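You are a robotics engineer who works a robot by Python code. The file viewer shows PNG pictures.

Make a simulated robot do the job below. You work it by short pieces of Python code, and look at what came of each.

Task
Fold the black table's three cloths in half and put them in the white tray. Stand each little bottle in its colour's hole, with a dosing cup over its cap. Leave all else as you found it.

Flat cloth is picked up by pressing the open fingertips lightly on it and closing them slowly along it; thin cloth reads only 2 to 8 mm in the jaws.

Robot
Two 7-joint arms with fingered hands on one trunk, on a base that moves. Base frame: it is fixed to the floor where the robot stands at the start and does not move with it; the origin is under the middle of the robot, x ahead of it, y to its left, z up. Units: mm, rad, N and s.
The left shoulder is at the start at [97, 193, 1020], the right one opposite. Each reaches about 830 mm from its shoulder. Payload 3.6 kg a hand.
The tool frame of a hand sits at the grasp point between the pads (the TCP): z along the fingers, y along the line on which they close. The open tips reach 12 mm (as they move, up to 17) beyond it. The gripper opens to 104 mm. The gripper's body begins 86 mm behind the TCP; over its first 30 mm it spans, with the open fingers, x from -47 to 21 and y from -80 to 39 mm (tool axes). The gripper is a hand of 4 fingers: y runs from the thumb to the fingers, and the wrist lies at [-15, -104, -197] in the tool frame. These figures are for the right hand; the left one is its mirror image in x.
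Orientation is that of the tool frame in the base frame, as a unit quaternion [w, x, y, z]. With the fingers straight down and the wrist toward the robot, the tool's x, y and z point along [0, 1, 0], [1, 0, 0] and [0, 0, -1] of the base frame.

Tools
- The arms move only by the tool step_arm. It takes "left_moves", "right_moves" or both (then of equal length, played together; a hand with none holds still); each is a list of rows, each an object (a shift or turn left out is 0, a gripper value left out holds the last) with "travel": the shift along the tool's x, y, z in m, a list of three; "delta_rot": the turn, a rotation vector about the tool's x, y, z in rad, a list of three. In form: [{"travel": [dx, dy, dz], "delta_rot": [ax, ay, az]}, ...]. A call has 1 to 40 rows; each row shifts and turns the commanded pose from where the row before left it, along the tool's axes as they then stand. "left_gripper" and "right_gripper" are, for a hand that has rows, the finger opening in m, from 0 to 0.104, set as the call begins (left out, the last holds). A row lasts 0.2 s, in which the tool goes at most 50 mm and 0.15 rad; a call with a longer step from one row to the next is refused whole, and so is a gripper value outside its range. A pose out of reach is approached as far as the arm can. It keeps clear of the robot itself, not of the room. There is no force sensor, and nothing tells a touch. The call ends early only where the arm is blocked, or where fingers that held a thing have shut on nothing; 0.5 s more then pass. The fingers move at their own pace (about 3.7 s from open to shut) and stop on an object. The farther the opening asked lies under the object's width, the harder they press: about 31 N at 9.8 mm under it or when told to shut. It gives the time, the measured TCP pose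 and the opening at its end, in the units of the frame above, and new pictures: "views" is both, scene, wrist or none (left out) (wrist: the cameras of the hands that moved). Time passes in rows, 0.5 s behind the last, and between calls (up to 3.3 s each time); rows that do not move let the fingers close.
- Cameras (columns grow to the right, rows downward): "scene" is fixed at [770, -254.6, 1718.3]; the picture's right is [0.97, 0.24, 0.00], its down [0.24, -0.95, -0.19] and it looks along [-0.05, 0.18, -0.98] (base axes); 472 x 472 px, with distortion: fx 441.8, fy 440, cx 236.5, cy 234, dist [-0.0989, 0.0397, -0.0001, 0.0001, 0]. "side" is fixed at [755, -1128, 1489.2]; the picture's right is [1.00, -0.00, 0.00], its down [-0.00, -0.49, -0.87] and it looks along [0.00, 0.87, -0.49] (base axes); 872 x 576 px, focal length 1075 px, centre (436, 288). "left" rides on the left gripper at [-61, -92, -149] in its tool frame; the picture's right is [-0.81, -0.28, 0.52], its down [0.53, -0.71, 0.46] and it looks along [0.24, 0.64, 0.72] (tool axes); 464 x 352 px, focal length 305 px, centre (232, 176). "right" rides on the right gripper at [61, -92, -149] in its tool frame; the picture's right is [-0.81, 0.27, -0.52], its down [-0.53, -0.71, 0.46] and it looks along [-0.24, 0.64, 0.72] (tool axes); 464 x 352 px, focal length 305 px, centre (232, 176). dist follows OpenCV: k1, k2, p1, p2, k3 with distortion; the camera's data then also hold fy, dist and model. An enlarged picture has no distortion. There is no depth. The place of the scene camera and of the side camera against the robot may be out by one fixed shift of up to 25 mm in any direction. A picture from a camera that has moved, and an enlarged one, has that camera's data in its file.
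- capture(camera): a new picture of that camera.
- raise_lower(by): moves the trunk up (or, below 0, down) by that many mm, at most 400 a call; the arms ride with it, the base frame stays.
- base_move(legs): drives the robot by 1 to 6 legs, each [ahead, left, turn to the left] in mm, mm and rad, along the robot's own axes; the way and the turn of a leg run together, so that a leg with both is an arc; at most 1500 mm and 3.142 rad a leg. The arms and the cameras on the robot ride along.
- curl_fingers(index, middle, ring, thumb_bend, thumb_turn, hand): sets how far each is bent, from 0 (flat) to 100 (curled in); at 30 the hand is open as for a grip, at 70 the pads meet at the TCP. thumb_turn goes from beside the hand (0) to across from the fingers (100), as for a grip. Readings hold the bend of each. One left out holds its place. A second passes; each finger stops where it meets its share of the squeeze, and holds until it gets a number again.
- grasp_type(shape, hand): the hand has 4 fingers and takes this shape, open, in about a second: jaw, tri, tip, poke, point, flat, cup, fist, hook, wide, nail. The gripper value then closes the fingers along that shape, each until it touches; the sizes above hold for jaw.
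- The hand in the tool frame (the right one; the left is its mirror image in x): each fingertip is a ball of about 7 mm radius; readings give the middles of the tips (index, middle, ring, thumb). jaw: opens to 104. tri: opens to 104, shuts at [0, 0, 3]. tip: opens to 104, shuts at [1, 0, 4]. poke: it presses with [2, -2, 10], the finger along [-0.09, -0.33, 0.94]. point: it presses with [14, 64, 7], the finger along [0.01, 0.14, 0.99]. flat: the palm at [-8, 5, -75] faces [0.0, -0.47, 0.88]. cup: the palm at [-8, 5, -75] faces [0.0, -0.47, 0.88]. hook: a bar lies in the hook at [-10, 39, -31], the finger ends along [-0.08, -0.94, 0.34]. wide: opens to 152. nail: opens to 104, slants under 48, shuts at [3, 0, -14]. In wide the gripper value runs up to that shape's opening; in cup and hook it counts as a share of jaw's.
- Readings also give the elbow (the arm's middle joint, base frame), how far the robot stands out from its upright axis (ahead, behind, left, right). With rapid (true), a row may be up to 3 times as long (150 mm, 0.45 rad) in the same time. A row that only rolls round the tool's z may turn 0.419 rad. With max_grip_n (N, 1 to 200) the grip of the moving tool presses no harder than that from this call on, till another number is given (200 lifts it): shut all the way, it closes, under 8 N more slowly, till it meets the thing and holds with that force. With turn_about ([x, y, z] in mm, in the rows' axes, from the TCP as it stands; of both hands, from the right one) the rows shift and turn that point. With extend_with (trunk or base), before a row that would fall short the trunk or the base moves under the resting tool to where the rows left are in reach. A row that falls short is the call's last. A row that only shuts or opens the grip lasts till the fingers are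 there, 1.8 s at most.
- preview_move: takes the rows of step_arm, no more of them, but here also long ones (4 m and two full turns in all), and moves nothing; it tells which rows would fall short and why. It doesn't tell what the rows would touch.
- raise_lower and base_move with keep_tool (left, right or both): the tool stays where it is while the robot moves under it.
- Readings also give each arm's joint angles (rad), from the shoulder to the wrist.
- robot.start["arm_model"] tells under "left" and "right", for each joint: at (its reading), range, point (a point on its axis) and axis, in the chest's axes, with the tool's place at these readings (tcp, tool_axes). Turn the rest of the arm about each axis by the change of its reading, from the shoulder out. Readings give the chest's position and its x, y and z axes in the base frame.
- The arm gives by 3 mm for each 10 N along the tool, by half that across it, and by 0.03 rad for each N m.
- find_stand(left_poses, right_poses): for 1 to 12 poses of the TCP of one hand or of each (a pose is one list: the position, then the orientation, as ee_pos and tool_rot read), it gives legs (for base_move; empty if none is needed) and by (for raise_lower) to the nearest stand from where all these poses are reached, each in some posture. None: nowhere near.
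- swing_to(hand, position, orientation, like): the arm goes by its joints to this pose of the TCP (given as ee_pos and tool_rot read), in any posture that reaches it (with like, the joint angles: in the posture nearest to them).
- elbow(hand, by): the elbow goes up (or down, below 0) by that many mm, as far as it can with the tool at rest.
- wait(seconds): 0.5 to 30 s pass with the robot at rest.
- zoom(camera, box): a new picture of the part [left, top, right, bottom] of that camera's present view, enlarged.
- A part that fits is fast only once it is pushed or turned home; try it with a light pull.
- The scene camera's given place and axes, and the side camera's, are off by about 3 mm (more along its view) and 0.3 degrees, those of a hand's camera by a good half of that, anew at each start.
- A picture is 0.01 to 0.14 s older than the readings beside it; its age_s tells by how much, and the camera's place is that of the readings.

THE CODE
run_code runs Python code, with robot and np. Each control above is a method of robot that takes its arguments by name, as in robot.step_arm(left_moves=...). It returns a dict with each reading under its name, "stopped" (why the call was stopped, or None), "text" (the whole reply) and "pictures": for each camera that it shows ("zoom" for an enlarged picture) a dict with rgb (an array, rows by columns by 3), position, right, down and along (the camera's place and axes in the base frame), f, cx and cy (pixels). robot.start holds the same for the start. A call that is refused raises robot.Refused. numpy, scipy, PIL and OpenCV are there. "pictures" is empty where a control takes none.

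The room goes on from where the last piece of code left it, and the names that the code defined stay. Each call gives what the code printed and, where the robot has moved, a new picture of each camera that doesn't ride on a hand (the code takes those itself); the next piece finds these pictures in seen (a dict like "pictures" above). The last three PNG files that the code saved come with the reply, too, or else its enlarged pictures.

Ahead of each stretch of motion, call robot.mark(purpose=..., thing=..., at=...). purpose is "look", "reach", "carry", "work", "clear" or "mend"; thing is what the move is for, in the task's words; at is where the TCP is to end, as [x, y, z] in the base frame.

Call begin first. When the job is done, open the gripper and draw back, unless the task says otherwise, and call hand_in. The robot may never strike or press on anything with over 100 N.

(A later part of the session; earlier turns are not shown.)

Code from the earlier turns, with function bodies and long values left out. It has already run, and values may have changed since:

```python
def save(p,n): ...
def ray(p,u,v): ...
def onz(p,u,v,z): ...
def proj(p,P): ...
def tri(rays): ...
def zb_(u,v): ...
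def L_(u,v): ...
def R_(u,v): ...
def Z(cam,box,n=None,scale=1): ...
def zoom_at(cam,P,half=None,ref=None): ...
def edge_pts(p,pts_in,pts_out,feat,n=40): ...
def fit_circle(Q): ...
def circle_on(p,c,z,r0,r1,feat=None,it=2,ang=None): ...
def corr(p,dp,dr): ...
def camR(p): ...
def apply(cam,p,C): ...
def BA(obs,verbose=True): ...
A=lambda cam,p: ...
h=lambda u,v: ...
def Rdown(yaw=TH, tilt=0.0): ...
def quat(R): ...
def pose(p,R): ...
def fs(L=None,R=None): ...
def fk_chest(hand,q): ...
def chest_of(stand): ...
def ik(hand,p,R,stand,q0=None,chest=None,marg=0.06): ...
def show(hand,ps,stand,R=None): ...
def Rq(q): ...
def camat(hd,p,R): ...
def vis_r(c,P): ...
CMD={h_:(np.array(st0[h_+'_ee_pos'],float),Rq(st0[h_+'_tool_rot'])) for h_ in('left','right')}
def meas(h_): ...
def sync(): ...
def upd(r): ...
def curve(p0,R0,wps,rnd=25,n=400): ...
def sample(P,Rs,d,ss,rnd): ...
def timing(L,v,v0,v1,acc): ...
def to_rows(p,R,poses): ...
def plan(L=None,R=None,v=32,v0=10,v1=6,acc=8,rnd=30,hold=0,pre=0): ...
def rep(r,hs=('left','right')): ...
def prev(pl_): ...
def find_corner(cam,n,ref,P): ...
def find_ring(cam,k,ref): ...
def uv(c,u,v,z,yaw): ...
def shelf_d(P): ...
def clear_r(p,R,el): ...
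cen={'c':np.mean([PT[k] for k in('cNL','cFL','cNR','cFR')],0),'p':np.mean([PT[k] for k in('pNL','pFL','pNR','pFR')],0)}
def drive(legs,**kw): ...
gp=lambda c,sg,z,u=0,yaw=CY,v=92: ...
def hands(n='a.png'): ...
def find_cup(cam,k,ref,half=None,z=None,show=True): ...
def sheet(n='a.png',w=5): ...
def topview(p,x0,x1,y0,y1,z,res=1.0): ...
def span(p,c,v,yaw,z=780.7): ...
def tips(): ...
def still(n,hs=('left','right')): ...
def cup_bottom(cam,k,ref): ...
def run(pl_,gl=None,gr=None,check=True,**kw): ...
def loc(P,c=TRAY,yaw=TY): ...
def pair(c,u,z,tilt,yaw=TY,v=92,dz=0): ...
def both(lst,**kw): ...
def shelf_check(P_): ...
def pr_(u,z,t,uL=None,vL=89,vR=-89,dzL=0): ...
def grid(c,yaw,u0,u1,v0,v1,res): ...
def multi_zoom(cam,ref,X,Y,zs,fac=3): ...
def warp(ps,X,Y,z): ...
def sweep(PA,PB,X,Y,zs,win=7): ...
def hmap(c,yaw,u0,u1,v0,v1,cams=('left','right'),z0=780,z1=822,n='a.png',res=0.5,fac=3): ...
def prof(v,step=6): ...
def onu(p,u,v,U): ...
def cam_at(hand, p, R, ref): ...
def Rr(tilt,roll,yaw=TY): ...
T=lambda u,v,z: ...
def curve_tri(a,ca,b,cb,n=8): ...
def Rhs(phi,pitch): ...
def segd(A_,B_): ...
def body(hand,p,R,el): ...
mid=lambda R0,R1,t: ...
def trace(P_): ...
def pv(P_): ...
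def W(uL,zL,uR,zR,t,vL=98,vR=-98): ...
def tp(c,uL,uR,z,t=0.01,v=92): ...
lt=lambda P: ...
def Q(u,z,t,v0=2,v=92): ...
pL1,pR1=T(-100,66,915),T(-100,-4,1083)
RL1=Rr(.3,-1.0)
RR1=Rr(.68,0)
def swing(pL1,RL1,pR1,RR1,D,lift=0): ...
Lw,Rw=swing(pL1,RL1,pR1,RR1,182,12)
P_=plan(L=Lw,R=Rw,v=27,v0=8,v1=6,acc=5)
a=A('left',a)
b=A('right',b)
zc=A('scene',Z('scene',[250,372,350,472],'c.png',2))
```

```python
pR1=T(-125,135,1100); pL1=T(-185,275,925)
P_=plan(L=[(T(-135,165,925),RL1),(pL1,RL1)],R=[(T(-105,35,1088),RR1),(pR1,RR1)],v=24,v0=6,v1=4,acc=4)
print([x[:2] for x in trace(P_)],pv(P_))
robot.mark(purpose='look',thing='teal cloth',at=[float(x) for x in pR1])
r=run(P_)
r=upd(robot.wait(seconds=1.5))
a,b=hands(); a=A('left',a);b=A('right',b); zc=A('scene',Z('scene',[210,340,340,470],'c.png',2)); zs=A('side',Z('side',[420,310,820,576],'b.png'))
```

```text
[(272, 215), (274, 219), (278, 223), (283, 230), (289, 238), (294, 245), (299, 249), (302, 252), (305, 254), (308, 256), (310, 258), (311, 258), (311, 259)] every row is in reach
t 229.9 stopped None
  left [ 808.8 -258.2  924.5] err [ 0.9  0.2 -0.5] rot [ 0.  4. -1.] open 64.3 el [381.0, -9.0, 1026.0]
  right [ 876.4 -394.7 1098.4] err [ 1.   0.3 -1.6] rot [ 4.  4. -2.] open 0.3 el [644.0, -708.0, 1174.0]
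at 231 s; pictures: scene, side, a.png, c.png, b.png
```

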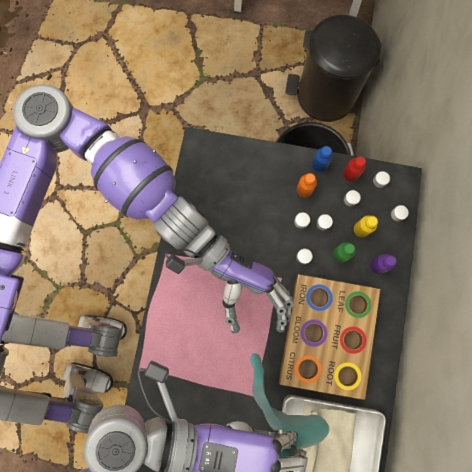

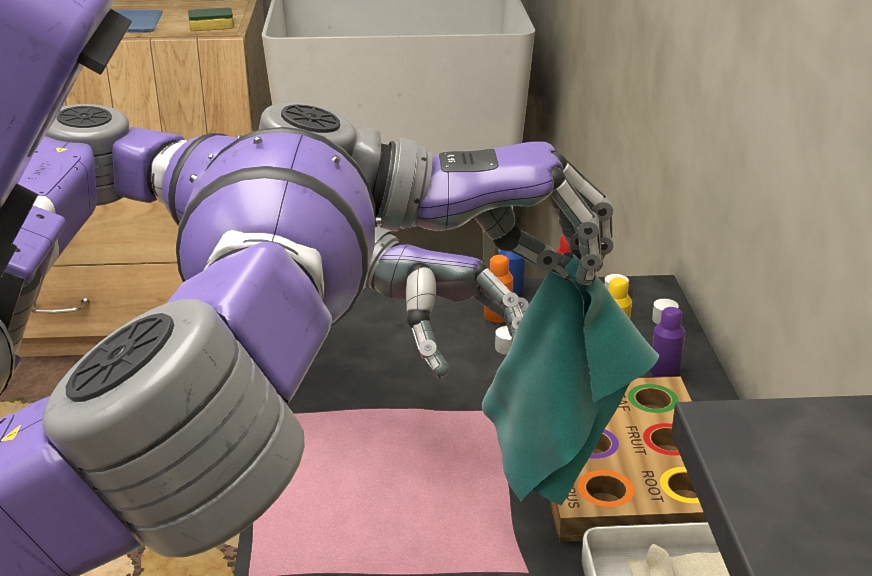

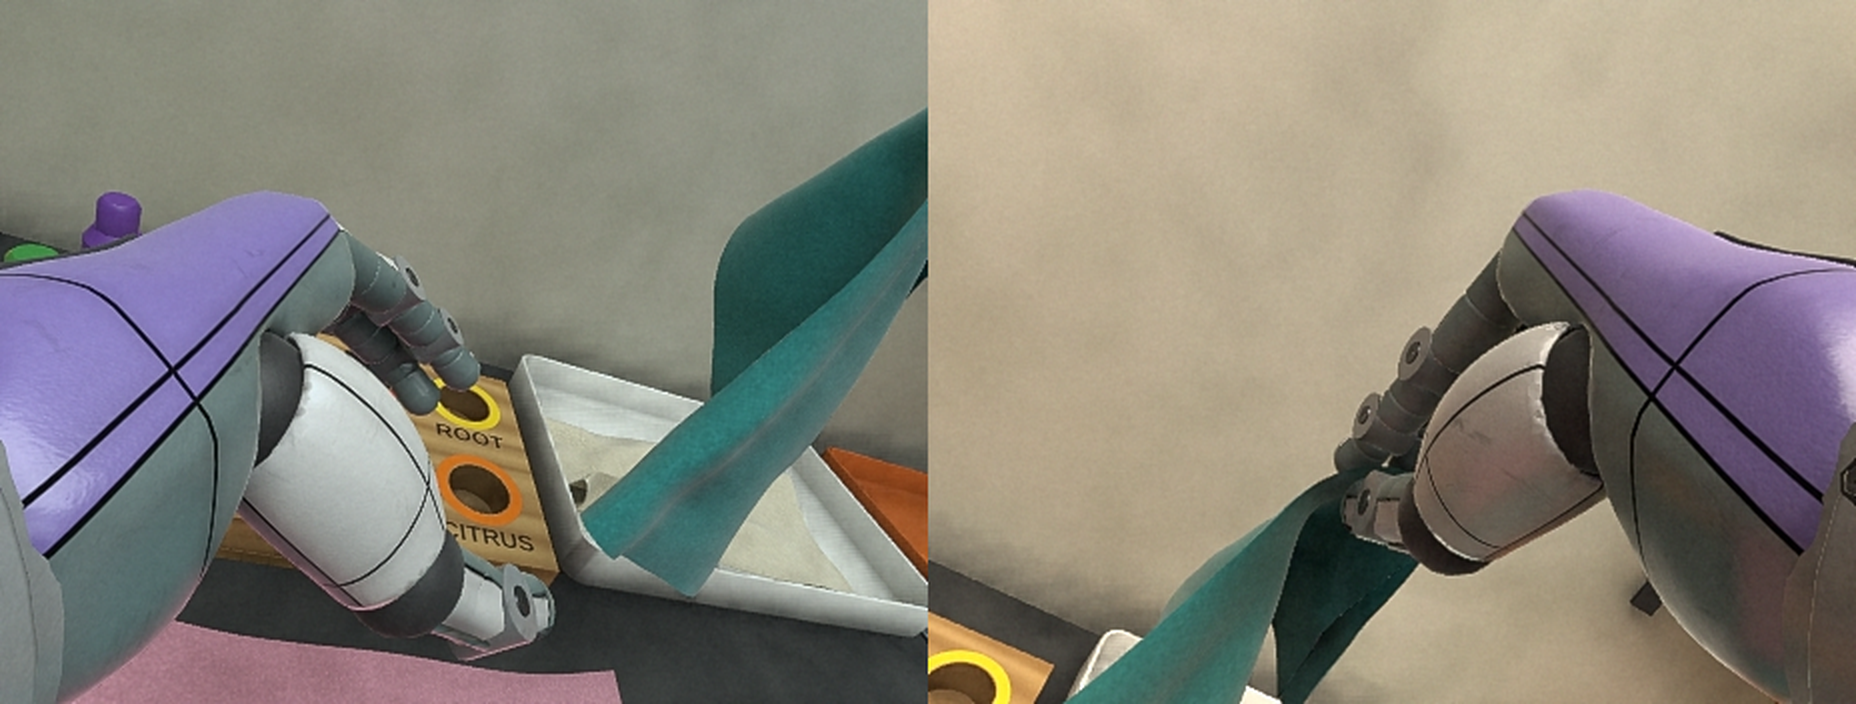

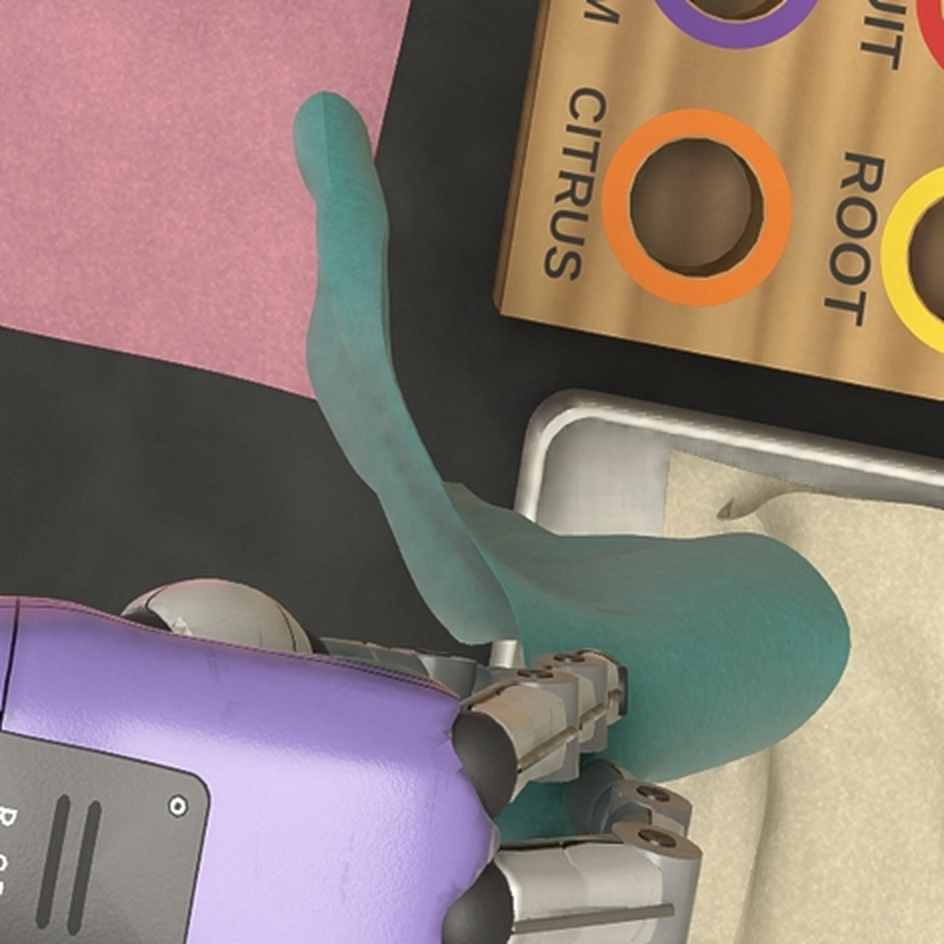

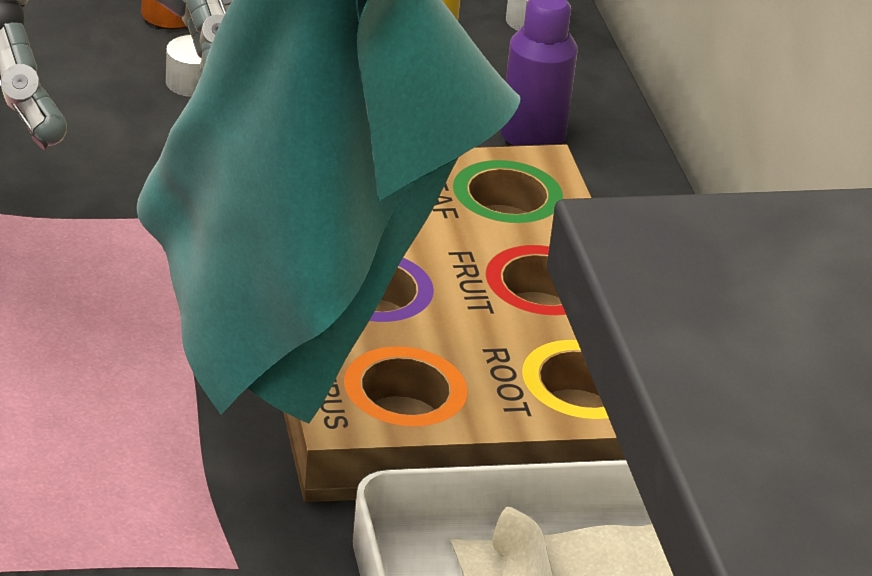

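```python
zl=A('left',Z('left',[270,220,402,320],'a.png',2)); zs2=A('side',Z('side',[460,380,660,512],'b.png'))
Pn,e=tri([ray(a,*h(692,597)),ray(zs,222,412)]); print('near corner',loc(Pn).round(0),Pn[2].round(0),e)
Pf,e=tri([ray(zc,*h(445,483)),ray(zs,310,422)]); print('far corner',loc(Pf).round(0),Pf[2].round(0),e, proj(a,Pf)*2)
for px in [(583,520),(597,542),(612,558)]:
    P,e=tri([ray(a,*h(*px)),ray(zc,*h(325,93))]); print('fold end',loc(P).round(0),P[2].round(0),e,proj(zs,P),np.linalg.norm(P-Pn).round(0),np.linalg.norm(P-Pf).round(0),np.linalg.norm(P-meas('right')[0]).round(0))
print(np.linalg.norm(Pn-meas('right')[0]),np.linalg.norm(Pf-meas('right')[0]))
```

```text
near corner [-159.  139.] 858.0 [0.6, 0.6]
far corner [-127.  131.] 859.0 [2.4, 2.4] [677.9 538.9]
fold end [-180.  228.] 909.0 [1.0, 1.0] [151.2 184.2] 104.0 121.0 218.0
fold end [-182.  225.] 905.0 [2.8, 2.8] [146.4 196.7] 100.0 118.0 221.0
fold end [-184.  222.] 904.0 [6.2, 6.2] [141.4 202.5] 98.0 117.0 222.0
242.83895678463983 239.7072500155585
at 231 s; pictures: a.png, b.png
```

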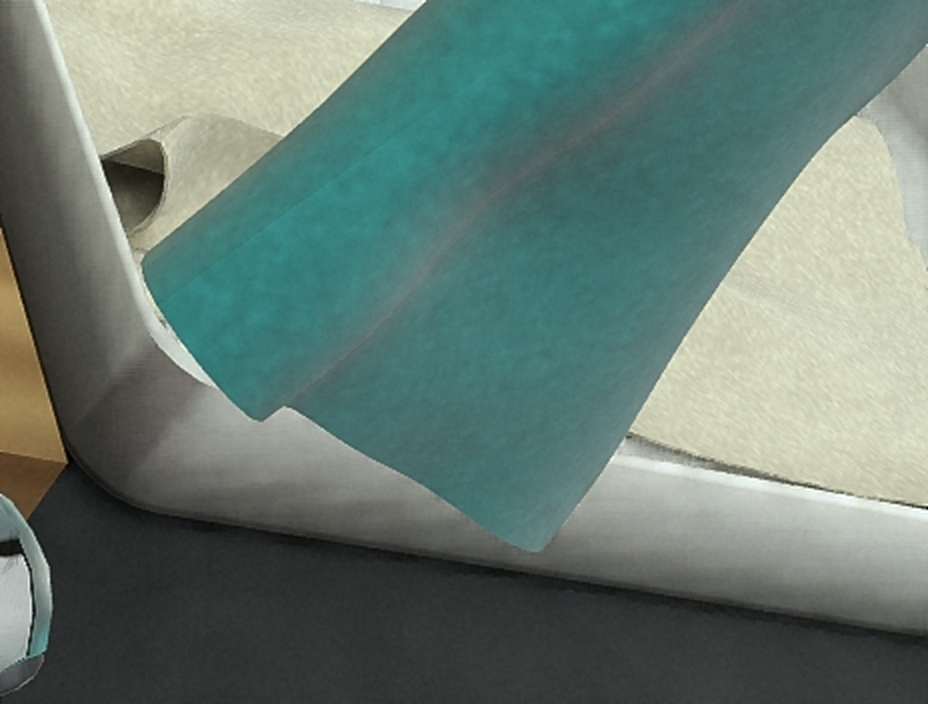

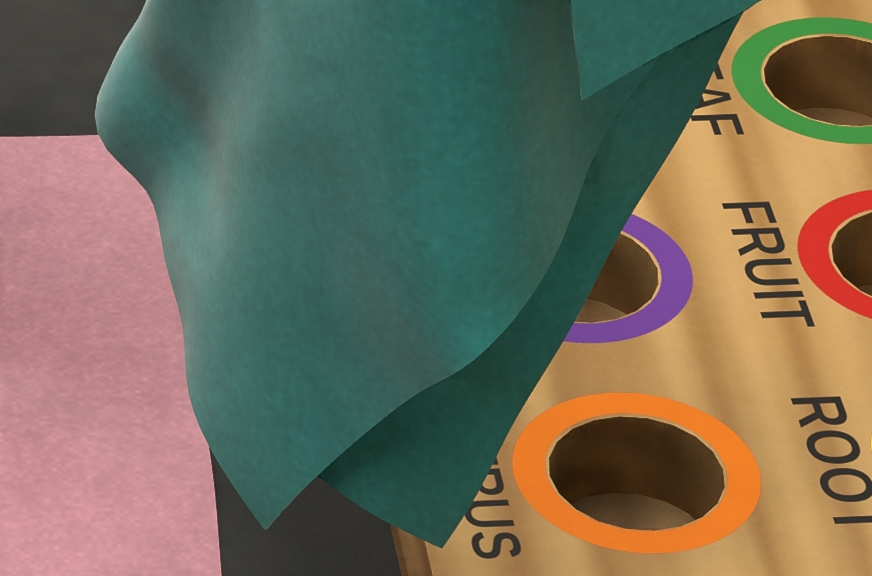

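```python
c=curve_tri(zl,[h(*x) for x in [(285,405),(350,450),(410,478),(480,525),(540,550)]],zs2,[(97,120),(150,195),(165,270),(185,380),(215,455),(265,528)],7); print(c.round(0),np.linalg.norm(np.diff(c[:,:3],axis=0),axis=1).sum())
c=curve_tri(zl,[h(*x) for x in [(143,262),(160,305),(215,385),(262,420)]],zc,[h(*x) for x in [(372,150),(355,108),(325,93),(300,110),(295,145),(315,200)]],6); print(c.round(0))
c=curve_tri(zl,[h(*x) for x in [(160,305),(420,118),(600,0)]],zc,[h(*x) for x in [(325,93),(330,200),(335,300),(350,400)]],5); print('crest',c.round(0))
zc2=A('scene',Z('scene',[240,345,300,425],'c.png',2))
print(zs['rgb'].shape,zs2['rgb'].shape)
```

```text
[[-178.  205.  895.    0.]
 [-176.  196.  889.    0.]
 [-175.  188.  886.    0.]
 [-174.  180.  883.    0.]
 [-174.  172.  879.    0.]
 [-173.  163.  876.    0.]
 [-169.  151.  869.    0.]] 60.71622460514594
[[-172.  225.  904.    0.]
 [-167.  216.  895.    0.]
 [-182.  225.  906.    0.]
 [-184.  223.  905.    0.]
 [-185.  219.  903.    0.]
 [-185.  213.  900.    0.]]
crest [[-180.  227.  907.    0.]
 [-179.  222.  919.    0.]
 [-178.  216.  930.    0.]
 [-177.  210.  941.    0.]
 [-176.  203.  951.    0.]]
(576, 872, 3) (576, 872, 3)
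at 231 s; pictures: c.png
```

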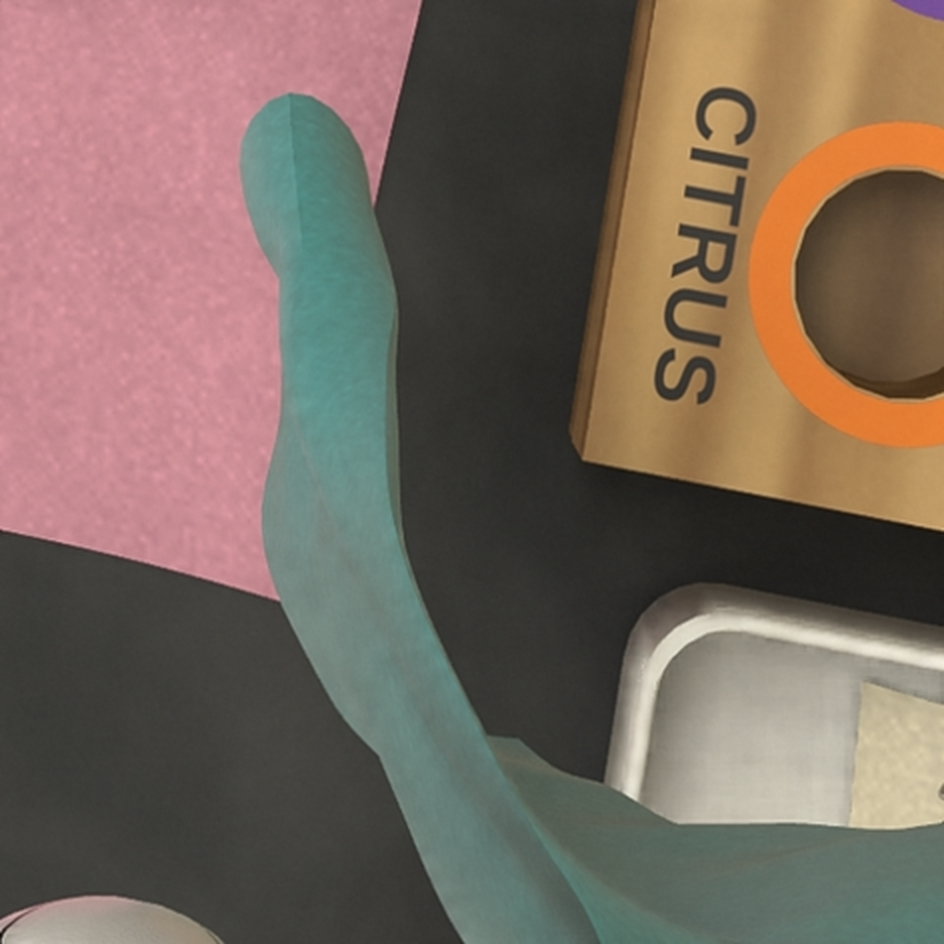

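```python
g=T(-177,200,929); RG=Rr(-0.18,-1.06)
robot.mark(purpose='reach',thing='teal cloth',at=[float(x) for x in g])
P_=plan(L=[(T(-178,250,950),mid(CMD['left'][1],RG,0.85)),(g,RG)],v=22,v0=8,v1=5,acc=5,rnd=20)
r=run(P_,gl=52)
zl=A('left',Z('left',[190,160,400,320],'a.png',2)); zc2=A('scene',Z('scene',[225,335,305,415],'c.png',2))
```

```text
t 233.7 stopped None
  left [ 820.5 -333.1  928.2] err [ 0.6 -0.2 -0.8] rot [ 4. -4.  1.] open 51.5 el [478.0, -29.0, 999.0]
at 234 s; pictures: scene, side, a.png, c.png
```

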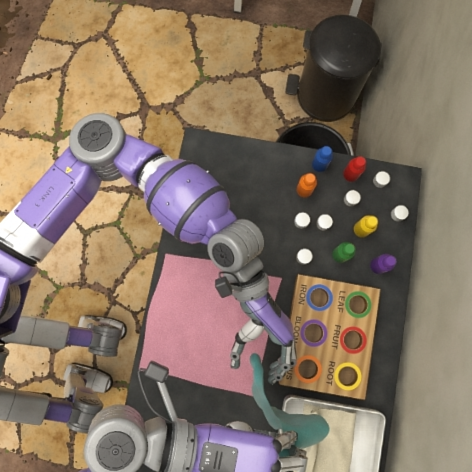

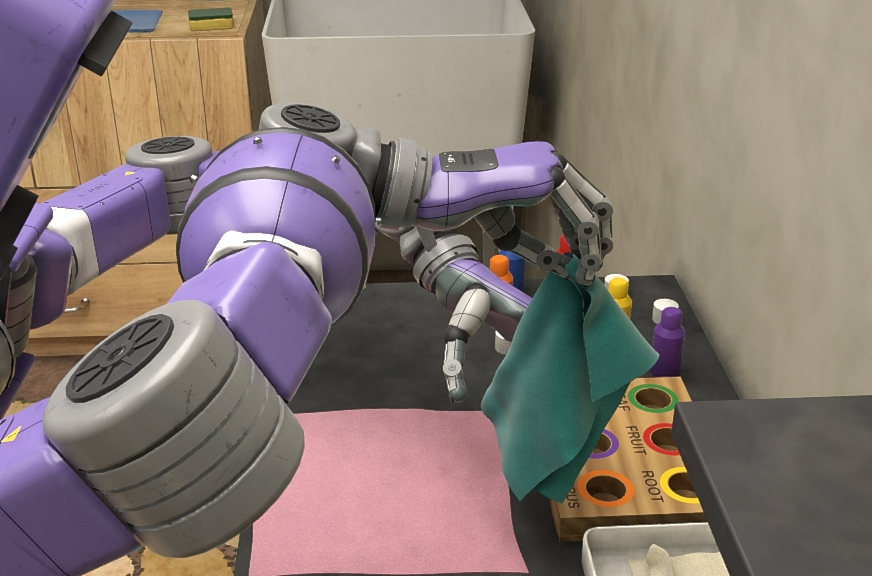

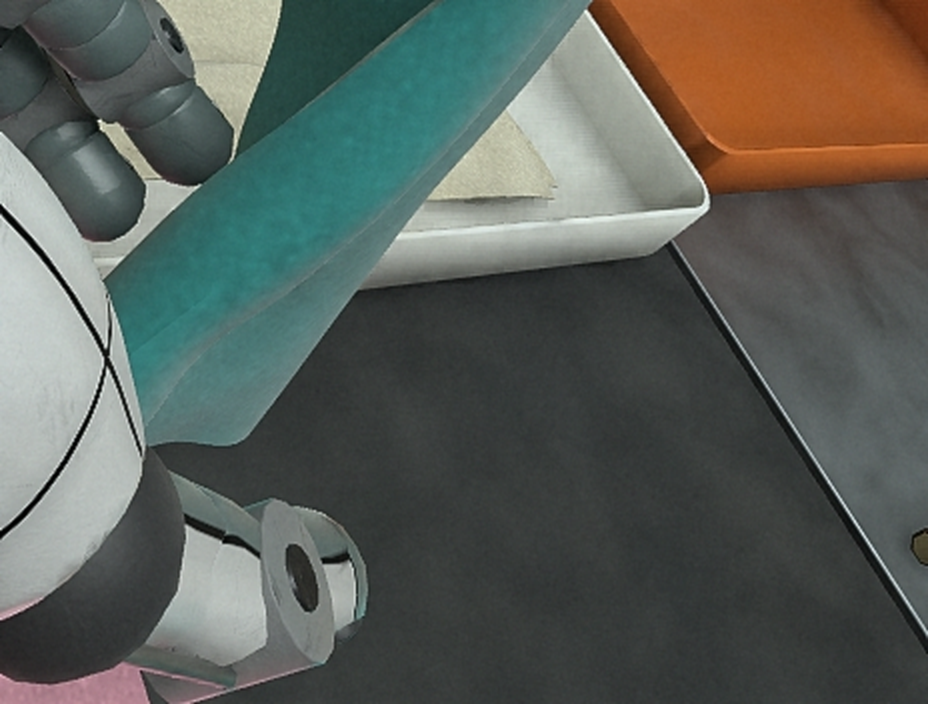

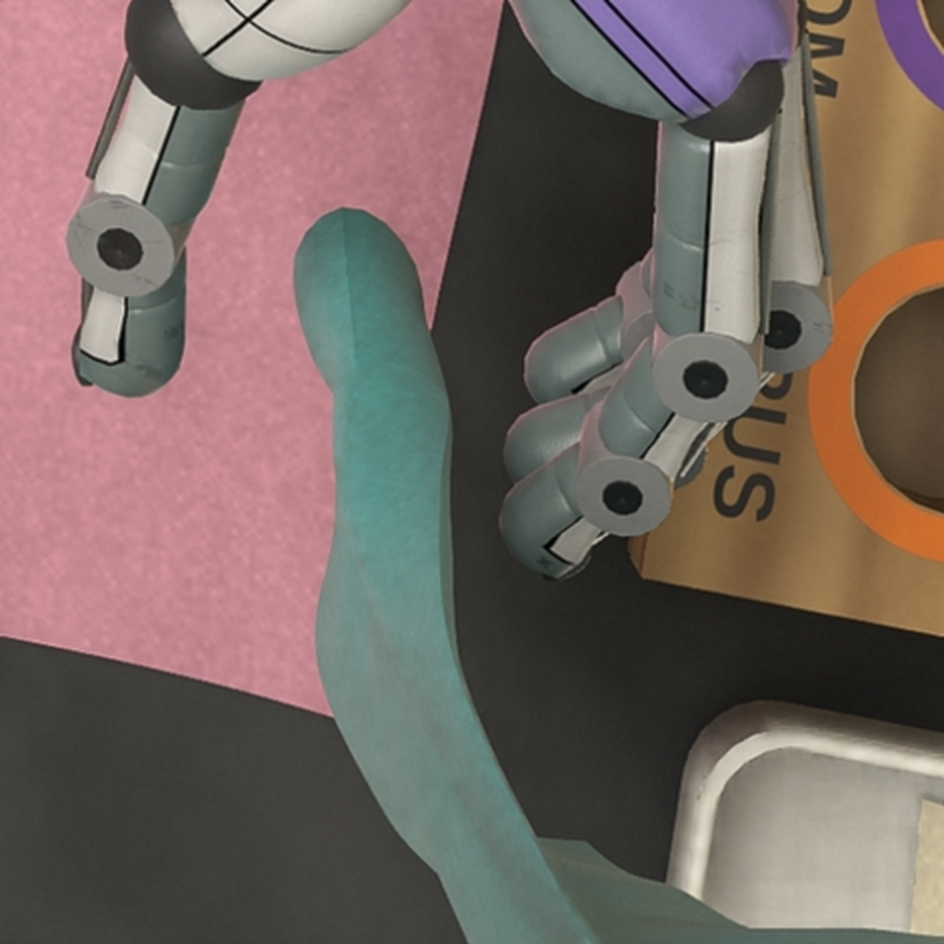

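```python
g=T(-171,198,928)
r=run({'left':[(g,RG)]*8},gl=0,max_grip_n=9); tips()
zl=A('left',Z('left',[190,160,400,320],'a.png',2)); zs2=A('side',Z('side',[460,380,660,512],'b.png')); zc2=A('scene',Z('scene',[225,335,305,415],'c.png',2))
```

```text
t 235.8 stopped None
  left [ 826.6 -334.8  927.1] err [ 0.6 -0.3 -0.9] rot [ 4. -4.  1.] open 0.0 el [484.0, -31.0, 997.0]
left [68.0, 71.0, 71.0, 70.0, 100.0] [[831.5, -342.5, 929.0], [828.1, -334.9, 914.8], [829.5, -322.2, 903.2], [816.4, -338.1, 925.3]]
right [70.0, 70.0, 72.0, 68.0, 100.0] [[879.1, -388.0, 1095.4], [885.2, -405.1, 1100.6], [878.3, -421.9, 1097.3], [870.1, -397.5, 1089.2]]
at 237 s; pictures: scene, side, a.png, b.png, c.png
```

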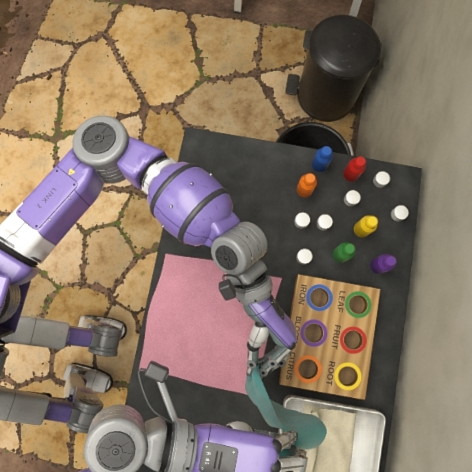

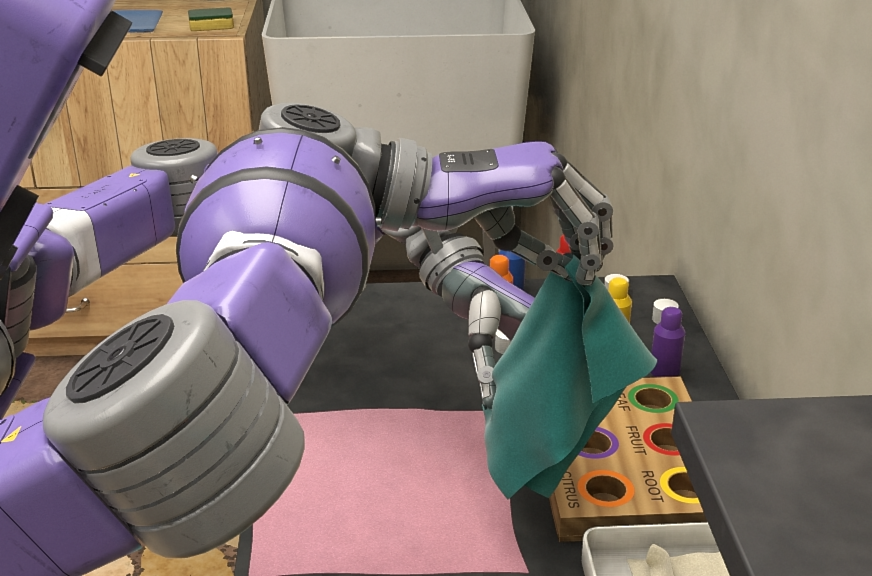

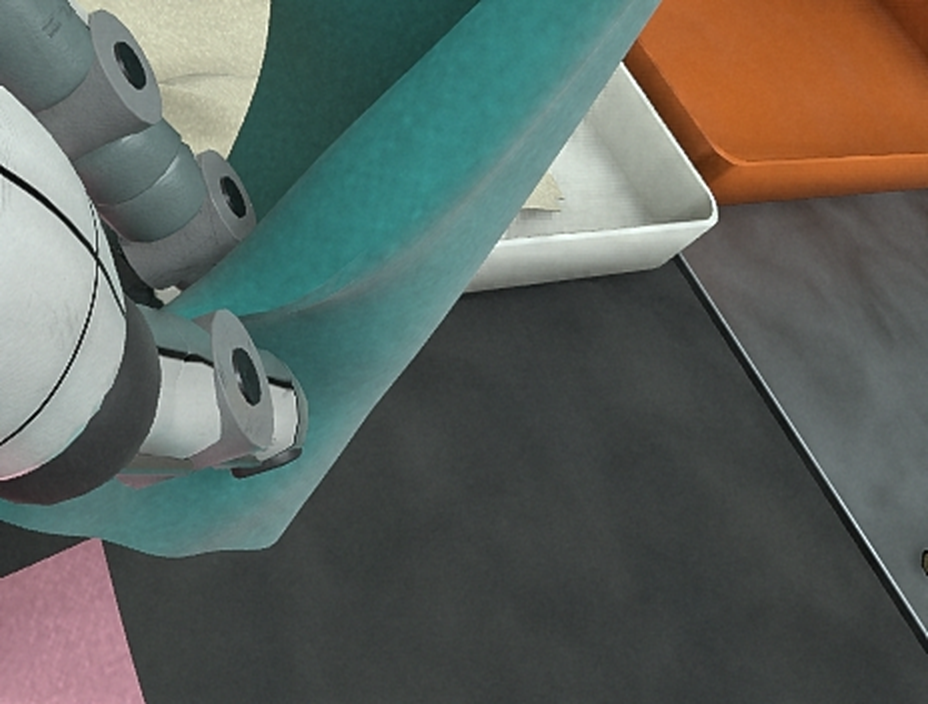

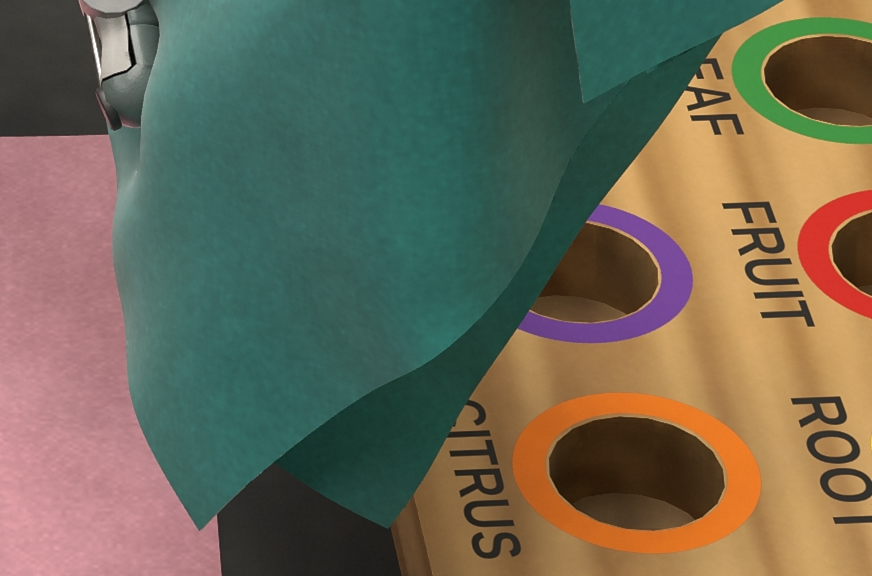

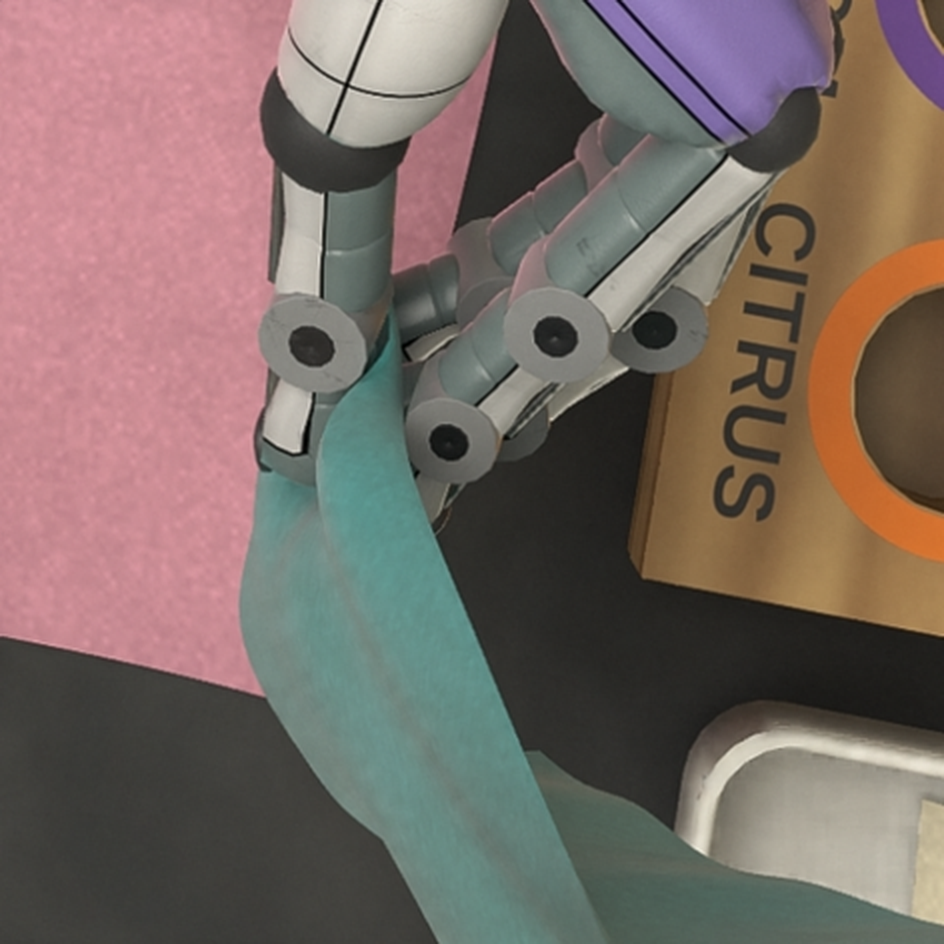

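```python
(pL1,RL1),(pR1,RR1)=Q(-75,962,.42,5)
Lw,Rw=swing(pL1,RL1,pR1,RR1,183,15)
P_=plan(L=Lw,R=Rw,v=27,v0=8,v1=6,acc=5)
print([x[:2] for x in trace(P_)],shelf_check(P_))
robot.mark(purpose='carry',thing='teal cloth',at=[float(x) for x in T(-55,5,815)])
r=run(P_)
a,b=hands(); a=A('left',a);b=A('right',b); zc=A('scene',Z('scene',[262,372,362,472],'c.png',2))
```

```text
[(261, 217), (259, 215), (256, 212), (253, 208), (250, 204), (246, 200), (244, 196), (240, 190), (235, 182), (230, 174), (223, 164), (217, 154), (212, 146), (209, 142), (208, 139)] 137.02676638405183
t 240.2 stopped None
  left [ 927.7 -430.8  961.1] err [ 0.3 -0.6 -0.9] rot [-1. -1. -2.] open 0.0 el [633.0, -162.0, 1074.0]
  right [ 937.4 -614.3  960.2] err [ 0.1 -0.4 -1.8] rot [ 0. -2. -1.] open 0.3 el [616.0, -888.0, 1092.0]
at 241 s; pictures: scene, side, a.png, c.png
```

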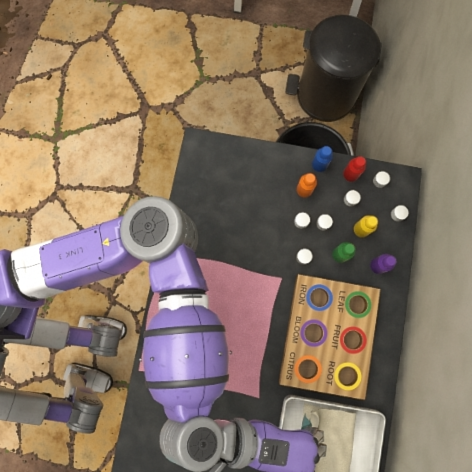

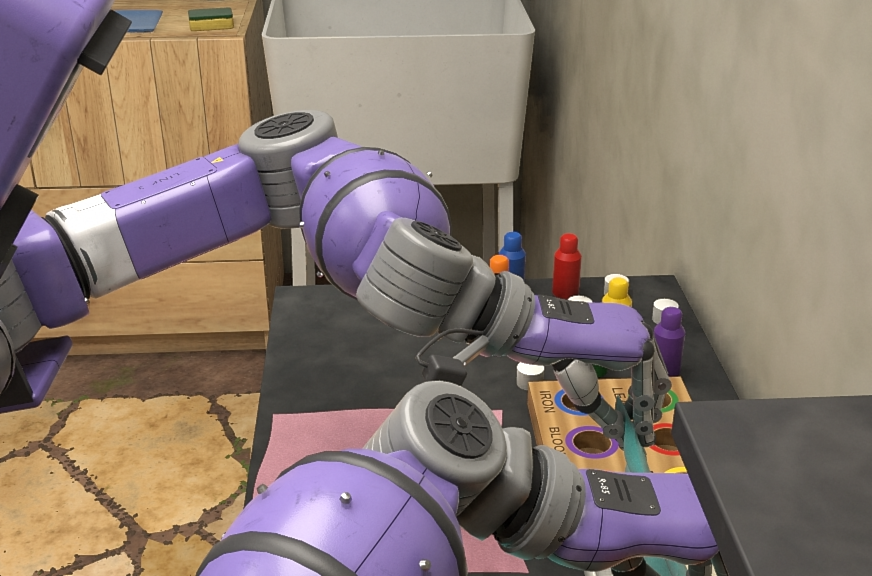

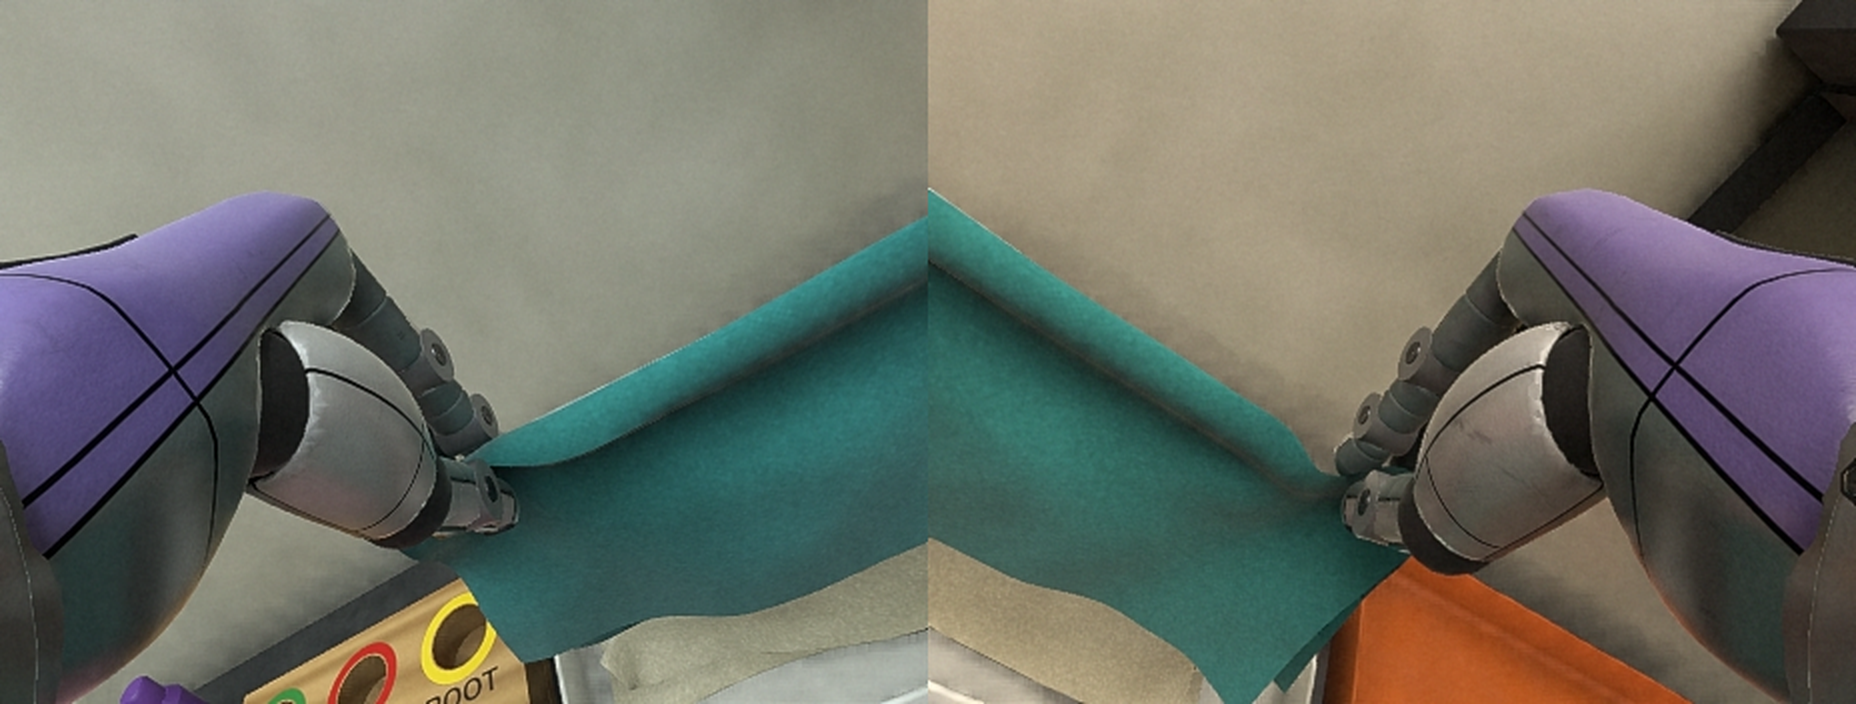

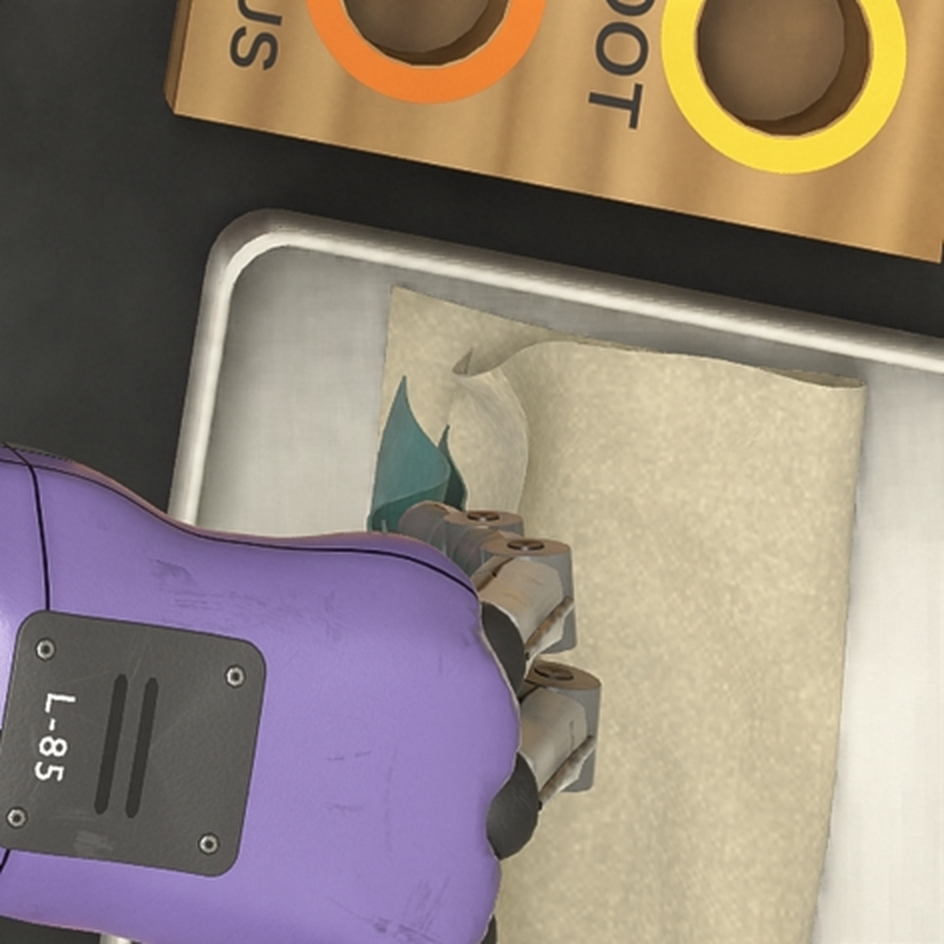

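```python
P,e=tri([ray(a,*h(525,662)),ray(zc,*h(404,377))]); print('near L',loc(P).round(0),P[2].round(0),e)
for z in (830,845,860): P=onz(zc,*h(447,426),z); print('far L',z,loc(P).round(0),(proj(a,P)*2).round(0))
for U in (-75,-65,-55): print(U,onu(b,*h(1247-928,708),U).round(0),onu(b,*h(1283-928,692),U).round(0))
Z('left',[230,280,330,352],'a.png',2); Z('right',[130,280,230,352],'b.png',2)
```

```text
near L [-69. 136.] 872.0 [0.5, 0.5]
far L 830 [-51. 120.] [604. 656.]
far L 845 [-54. 123.] [582. 647.]
far L 860 [-57. 126.] [559. 637.]
-75 [ -75. -112.  833.] [ -75. -118.  851.]
-65 [ -65. -118.  817.] [ -65. -124.  836.]
-55 [ -55. -124.  802.] [ -55. -131.  822.]
at 241 s; pictures: a.png, b.png
```

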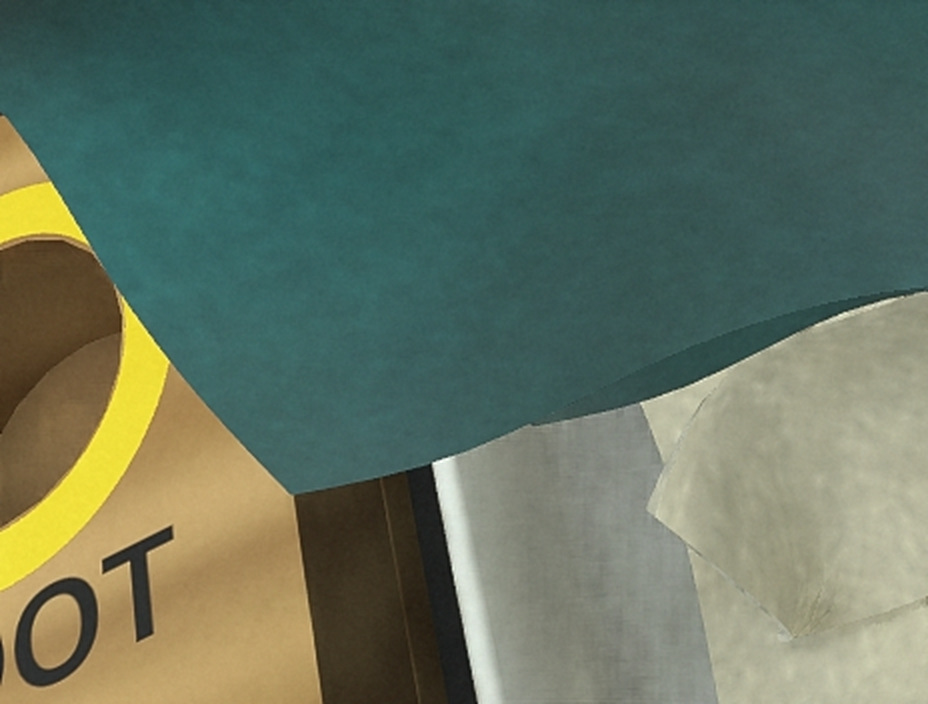

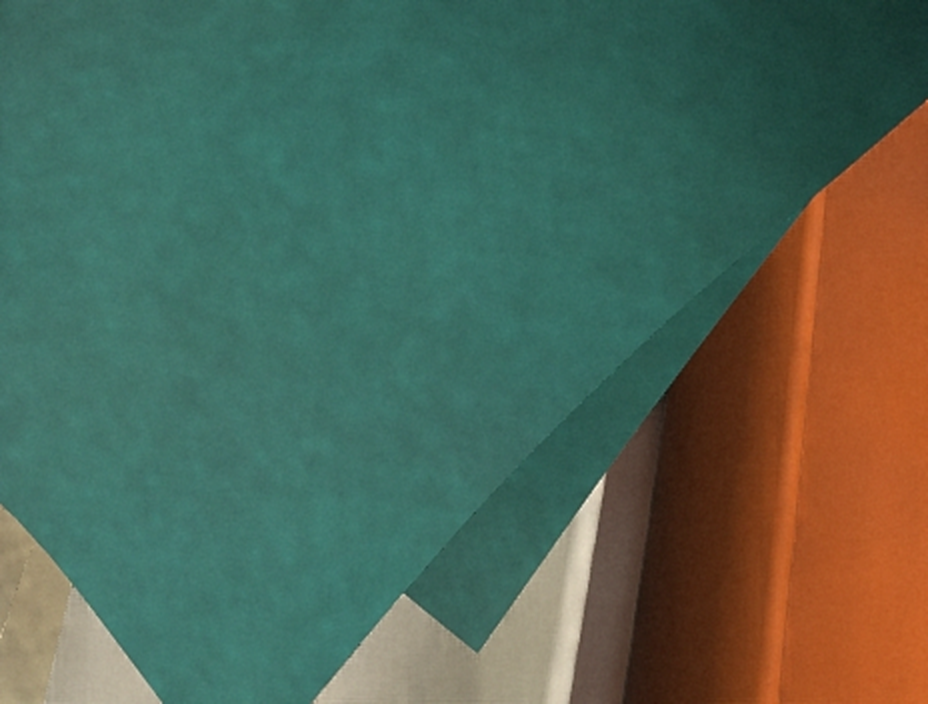

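```python
P_=both([Q(-82,925,.25,4),Q(-74,908,.2,4),Q(-24,897,.22,4),Q(22,862,.24,4),Q(42,830,.2,4),Q(51,812,.15,4)],v=16,v0=8,v1=5,acc=4,rnd=14)
print(len(P_['left']),shelf_check(P_),pv(P_))
assert shelf_check(P_)>92
r=run(P_)
a,b=hands(); a=A('left',a);b=A('right',b); zc=A('scene',Z('scene',[272,372,392,472],'c.png',2))
```

```text
17 118.42491701646667 every row is in reach
t 244.8 stopped None
  left [1053.4 -424.9  811.4] err [ 0.2 -0.5 -0.6] rot [-5.  1. -3.] open 0.0 el [676.0, -261.0, 1005.0]
  right [1062.1 -607.5  809.1] err [-1.1  0.6 -2.9] rot [-1. -0.  3.] open 0.3 el [678.0, -768.0, 1017.0]
at 245 s; pictures: scene, side, a.png, c.png
```

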